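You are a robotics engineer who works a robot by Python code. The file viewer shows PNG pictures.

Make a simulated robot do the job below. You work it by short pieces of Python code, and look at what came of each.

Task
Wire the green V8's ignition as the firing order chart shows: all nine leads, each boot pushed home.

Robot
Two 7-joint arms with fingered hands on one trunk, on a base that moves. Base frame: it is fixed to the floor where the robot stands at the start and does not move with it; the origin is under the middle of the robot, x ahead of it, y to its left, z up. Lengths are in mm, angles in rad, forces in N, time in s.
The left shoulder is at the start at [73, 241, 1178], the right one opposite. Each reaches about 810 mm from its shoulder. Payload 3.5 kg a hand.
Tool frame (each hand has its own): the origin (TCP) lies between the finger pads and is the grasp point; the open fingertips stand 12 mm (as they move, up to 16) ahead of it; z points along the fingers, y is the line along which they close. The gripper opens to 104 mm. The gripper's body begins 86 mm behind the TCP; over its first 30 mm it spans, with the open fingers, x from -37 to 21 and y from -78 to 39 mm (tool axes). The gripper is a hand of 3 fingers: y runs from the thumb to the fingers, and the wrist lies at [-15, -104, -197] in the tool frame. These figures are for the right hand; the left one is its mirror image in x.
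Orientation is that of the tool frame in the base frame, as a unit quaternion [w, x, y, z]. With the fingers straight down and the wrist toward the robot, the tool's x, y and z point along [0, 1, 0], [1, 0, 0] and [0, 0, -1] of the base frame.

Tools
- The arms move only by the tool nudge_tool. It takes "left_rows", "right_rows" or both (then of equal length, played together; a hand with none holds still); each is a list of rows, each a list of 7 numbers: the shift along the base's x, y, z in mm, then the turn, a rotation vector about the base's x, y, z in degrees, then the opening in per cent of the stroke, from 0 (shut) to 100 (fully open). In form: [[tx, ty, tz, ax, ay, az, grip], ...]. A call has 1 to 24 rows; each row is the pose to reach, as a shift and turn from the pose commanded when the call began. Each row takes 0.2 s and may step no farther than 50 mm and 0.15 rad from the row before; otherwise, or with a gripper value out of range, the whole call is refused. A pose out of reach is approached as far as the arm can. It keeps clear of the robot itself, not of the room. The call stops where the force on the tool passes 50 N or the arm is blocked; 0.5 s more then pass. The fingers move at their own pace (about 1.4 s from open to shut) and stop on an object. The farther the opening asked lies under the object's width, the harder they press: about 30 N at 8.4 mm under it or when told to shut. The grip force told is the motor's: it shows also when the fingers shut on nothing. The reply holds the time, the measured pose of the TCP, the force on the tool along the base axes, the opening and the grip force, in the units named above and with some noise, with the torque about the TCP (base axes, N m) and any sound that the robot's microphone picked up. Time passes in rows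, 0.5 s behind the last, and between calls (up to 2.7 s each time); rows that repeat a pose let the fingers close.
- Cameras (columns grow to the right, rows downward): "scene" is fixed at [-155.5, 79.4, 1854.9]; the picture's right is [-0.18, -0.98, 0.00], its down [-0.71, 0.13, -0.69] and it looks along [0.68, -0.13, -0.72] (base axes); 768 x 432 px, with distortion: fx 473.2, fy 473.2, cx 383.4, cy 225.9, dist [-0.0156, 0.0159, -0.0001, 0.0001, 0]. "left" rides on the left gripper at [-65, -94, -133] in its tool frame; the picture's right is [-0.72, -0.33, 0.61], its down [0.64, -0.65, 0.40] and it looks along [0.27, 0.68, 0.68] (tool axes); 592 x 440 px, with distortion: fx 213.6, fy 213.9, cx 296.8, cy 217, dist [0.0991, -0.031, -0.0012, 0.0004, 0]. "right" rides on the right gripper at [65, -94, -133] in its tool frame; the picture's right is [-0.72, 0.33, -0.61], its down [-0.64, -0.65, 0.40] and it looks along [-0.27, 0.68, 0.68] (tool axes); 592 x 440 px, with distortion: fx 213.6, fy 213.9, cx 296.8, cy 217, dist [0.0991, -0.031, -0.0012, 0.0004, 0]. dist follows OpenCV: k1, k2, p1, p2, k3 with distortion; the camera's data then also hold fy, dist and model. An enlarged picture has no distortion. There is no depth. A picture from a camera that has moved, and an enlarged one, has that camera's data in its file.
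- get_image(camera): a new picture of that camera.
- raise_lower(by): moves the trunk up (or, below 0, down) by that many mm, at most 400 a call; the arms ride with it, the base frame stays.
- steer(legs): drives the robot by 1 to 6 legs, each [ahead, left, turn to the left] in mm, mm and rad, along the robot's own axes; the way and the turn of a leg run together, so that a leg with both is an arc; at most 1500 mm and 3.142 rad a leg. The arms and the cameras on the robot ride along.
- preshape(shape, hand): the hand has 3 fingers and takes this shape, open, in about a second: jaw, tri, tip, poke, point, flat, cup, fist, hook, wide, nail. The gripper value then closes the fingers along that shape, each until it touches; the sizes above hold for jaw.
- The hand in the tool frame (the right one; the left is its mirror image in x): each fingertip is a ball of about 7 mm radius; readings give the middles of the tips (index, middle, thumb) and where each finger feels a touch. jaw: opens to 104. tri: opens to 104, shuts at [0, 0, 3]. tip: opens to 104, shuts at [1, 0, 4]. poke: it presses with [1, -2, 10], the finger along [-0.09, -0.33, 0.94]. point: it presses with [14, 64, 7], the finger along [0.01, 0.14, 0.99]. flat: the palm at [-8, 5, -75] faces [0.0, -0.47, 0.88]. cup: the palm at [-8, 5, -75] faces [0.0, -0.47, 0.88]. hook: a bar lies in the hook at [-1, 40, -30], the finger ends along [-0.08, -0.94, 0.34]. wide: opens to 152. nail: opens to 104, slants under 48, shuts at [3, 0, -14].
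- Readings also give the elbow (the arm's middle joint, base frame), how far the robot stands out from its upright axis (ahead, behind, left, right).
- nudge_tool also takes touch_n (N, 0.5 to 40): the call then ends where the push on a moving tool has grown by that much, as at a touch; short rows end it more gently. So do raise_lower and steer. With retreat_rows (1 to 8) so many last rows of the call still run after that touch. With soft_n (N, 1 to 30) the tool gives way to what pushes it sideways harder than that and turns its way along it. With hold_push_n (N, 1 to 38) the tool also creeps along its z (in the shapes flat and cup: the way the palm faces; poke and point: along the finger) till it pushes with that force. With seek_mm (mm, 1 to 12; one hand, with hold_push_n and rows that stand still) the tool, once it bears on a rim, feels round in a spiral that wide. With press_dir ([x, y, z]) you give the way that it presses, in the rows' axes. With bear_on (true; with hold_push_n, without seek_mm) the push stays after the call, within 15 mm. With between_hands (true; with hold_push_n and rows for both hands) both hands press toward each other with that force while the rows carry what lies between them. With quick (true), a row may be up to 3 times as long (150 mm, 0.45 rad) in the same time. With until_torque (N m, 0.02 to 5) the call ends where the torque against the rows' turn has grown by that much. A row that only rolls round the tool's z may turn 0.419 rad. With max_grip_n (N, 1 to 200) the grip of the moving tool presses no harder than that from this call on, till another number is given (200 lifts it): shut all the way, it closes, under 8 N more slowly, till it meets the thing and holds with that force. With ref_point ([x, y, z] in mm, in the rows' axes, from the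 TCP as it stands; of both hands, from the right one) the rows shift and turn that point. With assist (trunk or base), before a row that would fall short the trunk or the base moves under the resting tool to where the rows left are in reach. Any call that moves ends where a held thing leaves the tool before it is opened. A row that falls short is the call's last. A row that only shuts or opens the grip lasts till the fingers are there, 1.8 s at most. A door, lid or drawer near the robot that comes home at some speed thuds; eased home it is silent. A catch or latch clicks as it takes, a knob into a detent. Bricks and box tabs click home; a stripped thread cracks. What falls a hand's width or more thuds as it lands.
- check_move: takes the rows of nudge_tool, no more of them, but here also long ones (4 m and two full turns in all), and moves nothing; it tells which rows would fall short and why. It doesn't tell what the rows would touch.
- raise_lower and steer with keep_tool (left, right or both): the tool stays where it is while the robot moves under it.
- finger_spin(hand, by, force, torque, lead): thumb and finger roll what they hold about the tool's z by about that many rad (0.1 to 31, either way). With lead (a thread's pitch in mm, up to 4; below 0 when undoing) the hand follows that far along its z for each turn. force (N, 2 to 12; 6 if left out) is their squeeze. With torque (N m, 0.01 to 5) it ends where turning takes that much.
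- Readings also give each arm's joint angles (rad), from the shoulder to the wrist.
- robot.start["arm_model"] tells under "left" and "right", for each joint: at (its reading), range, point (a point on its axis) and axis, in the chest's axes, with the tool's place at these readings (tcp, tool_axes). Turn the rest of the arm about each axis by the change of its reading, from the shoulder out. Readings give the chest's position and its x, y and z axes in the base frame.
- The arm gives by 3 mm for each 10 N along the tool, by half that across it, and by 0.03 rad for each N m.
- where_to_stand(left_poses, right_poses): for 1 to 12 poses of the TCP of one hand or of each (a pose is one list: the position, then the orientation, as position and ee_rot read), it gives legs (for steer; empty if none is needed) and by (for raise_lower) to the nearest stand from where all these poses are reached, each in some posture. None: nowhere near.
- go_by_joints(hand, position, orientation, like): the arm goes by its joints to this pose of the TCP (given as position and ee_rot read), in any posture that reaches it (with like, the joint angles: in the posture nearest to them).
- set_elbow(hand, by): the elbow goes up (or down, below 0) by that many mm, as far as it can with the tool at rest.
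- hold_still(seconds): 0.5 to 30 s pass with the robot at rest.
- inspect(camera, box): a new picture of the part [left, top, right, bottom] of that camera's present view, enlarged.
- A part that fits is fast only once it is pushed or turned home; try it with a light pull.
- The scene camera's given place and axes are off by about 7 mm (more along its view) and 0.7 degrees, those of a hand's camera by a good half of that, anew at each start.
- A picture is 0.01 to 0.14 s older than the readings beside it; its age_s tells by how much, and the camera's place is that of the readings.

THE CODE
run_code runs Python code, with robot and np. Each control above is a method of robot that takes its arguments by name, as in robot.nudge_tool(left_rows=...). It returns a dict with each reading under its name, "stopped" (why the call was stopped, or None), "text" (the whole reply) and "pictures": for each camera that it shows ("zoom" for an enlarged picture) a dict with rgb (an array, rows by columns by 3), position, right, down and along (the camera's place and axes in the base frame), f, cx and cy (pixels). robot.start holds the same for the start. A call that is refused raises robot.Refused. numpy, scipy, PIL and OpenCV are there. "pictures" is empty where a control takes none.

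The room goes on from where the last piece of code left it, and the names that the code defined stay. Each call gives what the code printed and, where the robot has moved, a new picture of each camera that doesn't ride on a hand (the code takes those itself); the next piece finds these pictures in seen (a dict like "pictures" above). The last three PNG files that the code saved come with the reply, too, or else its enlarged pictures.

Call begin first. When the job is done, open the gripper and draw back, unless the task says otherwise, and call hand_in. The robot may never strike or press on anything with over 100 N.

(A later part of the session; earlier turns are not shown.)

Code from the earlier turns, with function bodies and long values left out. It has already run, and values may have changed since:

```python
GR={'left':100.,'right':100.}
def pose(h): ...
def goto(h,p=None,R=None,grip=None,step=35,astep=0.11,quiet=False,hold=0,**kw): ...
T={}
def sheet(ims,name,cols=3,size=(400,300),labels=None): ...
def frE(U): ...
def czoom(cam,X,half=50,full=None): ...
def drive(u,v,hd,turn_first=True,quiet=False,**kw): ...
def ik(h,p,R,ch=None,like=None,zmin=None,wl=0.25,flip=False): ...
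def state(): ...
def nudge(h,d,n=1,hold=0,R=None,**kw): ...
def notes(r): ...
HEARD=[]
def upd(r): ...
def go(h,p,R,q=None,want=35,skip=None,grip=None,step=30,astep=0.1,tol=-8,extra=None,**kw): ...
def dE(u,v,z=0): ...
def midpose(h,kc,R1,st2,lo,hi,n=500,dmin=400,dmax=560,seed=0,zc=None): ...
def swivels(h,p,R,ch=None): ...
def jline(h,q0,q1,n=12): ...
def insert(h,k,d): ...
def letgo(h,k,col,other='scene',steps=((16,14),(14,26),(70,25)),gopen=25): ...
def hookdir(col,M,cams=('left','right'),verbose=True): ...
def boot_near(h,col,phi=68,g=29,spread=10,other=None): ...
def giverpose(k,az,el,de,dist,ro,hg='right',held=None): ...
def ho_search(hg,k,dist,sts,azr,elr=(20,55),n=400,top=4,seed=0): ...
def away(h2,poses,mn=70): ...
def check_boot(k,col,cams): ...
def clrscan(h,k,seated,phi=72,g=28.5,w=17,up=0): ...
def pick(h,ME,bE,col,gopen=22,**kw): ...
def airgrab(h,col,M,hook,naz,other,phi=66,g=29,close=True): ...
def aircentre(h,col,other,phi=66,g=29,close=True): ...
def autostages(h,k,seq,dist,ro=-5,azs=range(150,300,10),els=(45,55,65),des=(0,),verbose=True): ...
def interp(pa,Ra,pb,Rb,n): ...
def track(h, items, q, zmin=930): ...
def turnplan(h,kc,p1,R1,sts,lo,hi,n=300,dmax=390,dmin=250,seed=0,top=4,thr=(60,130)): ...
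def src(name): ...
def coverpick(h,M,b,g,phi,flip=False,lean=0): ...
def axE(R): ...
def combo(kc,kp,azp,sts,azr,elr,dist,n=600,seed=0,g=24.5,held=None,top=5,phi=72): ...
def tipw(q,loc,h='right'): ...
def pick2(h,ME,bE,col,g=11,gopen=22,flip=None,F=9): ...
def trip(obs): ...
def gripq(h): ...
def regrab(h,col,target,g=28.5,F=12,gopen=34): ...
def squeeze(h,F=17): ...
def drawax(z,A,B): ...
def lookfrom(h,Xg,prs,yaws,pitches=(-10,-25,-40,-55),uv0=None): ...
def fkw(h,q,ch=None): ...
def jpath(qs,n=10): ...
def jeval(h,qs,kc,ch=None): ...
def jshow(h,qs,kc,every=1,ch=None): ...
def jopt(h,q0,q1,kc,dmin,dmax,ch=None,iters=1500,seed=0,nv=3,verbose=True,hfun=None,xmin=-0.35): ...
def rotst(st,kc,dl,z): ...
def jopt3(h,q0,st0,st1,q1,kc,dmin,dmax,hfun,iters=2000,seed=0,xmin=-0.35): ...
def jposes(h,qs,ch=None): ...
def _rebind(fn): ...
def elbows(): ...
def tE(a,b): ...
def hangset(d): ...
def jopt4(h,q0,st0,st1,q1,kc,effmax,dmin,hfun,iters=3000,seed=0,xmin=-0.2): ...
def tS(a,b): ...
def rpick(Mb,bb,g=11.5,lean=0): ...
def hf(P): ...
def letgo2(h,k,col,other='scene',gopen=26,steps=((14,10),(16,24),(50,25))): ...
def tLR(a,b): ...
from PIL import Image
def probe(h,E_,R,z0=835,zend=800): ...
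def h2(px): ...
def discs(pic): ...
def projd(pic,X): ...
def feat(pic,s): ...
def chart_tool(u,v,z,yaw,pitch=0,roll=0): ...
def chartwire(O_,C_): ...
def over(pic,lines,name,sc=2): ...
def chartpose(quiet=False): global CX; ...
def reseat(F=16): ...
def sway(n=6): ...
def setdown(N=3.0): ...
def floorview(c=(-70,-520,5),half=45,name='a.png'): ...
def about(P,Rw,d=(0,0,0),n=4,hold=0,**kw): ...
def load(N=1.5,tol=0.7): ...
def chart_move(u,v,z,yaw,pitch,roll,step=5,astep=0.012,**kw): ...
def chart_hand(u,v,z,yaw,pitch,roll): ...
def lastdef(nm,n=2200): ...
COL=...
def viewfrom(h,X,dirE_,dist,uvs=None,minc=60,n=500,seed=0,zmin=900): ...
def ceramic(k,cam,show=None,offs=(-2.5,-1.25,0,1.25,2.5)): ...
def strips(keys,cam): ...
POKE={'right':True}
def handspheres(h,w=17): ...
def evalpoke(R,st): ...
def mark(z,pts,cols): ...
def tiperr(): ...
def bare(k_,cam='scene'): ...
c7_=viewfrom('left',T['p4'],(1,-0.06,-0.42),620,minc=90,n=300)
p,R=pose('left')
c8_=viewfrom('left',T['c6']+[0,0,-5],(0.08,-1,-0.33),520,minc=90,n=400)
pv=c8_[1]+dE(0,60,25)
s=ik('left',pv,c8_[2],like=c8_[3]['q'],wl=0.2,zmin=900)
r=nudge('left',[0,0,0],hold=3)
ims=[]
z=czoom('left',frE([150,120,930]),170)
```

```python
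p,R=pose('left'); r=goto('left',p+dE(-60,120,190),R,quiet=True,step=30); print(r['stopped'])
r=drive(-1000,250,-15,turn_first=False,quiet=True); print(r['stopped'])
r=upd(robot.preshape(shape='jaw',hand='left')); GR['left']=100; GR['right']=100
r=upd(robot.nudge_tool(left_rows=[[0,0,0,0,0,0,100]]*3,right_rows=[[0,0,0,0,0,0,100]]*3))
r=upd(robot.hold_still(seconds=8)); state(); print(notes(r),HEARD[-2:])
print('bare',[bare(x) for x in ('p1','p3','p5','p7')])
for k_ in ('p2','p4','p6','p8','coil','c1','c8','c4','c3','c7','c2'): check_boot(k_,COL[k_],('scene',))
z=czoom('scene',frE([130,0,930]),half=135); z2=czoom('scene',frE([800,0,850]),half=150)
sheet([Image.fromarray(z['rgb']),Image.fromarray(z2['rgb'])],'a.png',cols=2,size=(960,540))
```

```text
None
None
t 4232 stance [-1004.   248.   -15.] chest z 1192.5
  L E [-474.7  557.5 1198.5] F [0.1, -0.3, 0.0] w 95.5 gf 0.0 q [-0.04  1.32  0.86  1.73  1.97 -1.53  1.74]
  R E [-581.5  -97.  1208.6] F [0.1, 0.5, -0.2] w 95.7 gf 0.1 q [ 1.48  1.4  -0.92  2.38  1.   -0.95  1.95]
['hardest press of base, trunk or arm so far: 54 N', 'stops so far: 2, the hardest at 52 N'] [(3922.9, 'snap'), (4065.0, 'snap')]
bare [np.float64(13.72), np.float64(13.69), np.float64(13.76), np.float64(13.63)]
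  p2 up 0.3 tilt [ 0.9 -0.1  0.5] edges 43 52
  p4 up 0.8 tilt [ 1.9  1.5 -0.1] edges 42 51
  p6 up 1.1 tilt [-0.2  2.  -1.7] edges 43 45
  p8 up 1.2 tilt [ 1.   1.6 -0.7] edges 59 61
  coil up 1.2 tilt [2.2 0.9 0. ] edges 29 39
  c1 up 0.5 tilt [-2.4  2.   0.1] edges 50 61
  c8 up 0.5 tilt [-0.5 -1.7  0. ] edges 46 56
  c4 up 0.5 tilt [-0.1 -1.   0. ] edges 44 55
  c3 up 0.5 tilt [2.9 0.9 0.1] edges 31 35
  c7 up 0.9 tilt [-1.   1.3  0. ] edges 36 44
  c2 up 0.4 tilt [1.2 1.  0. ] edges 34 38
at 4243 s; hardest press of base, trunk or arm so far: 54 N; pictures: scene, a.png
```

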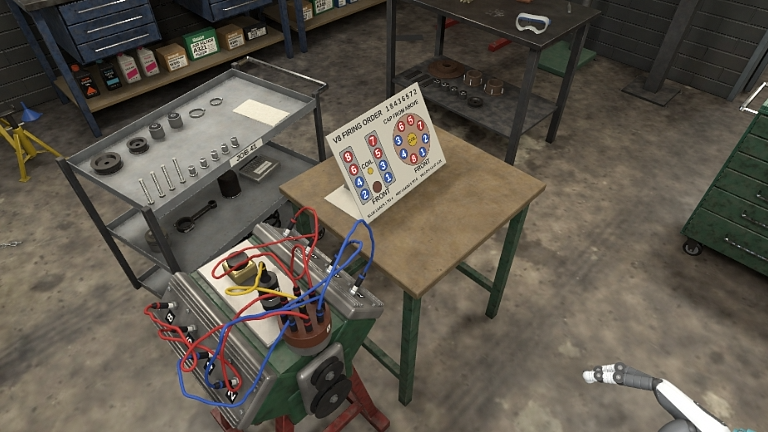

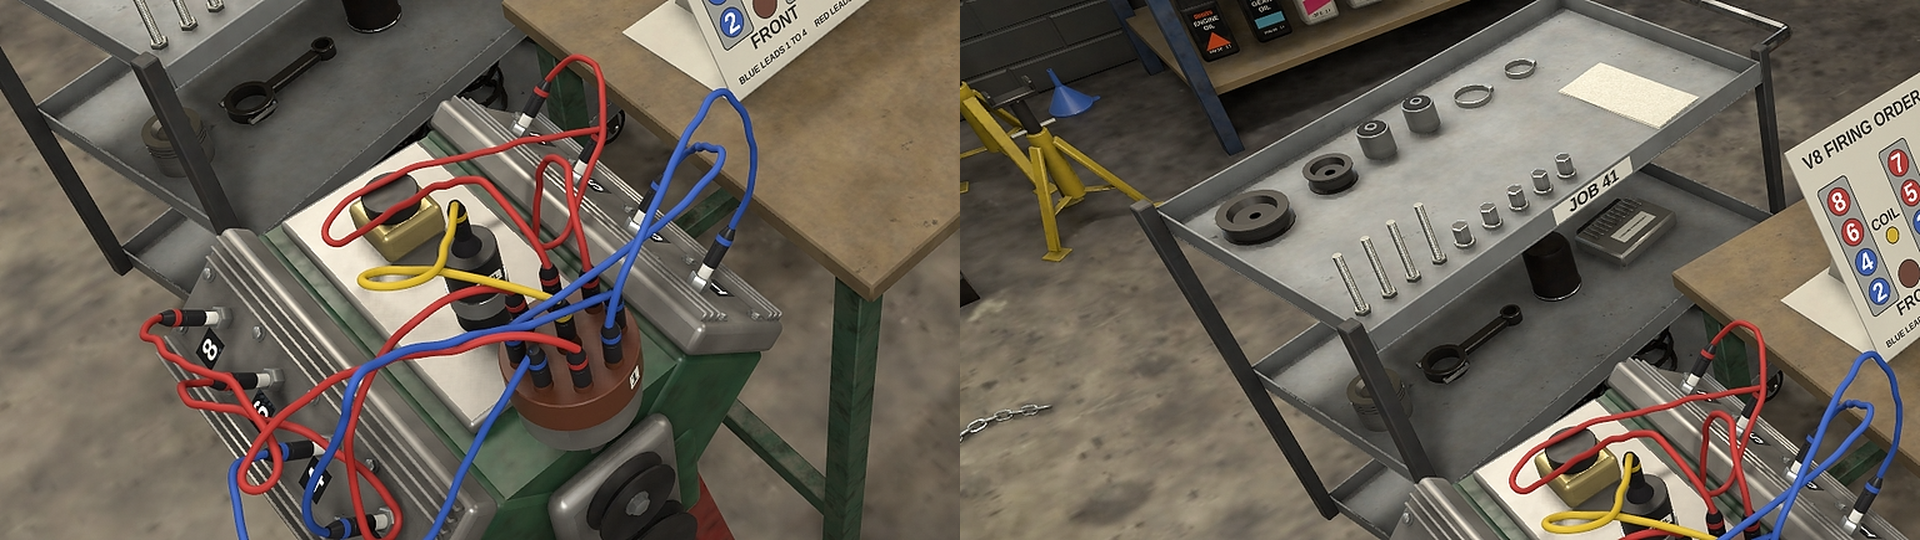

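Request:
hand_in()

```text
Handed in.
```

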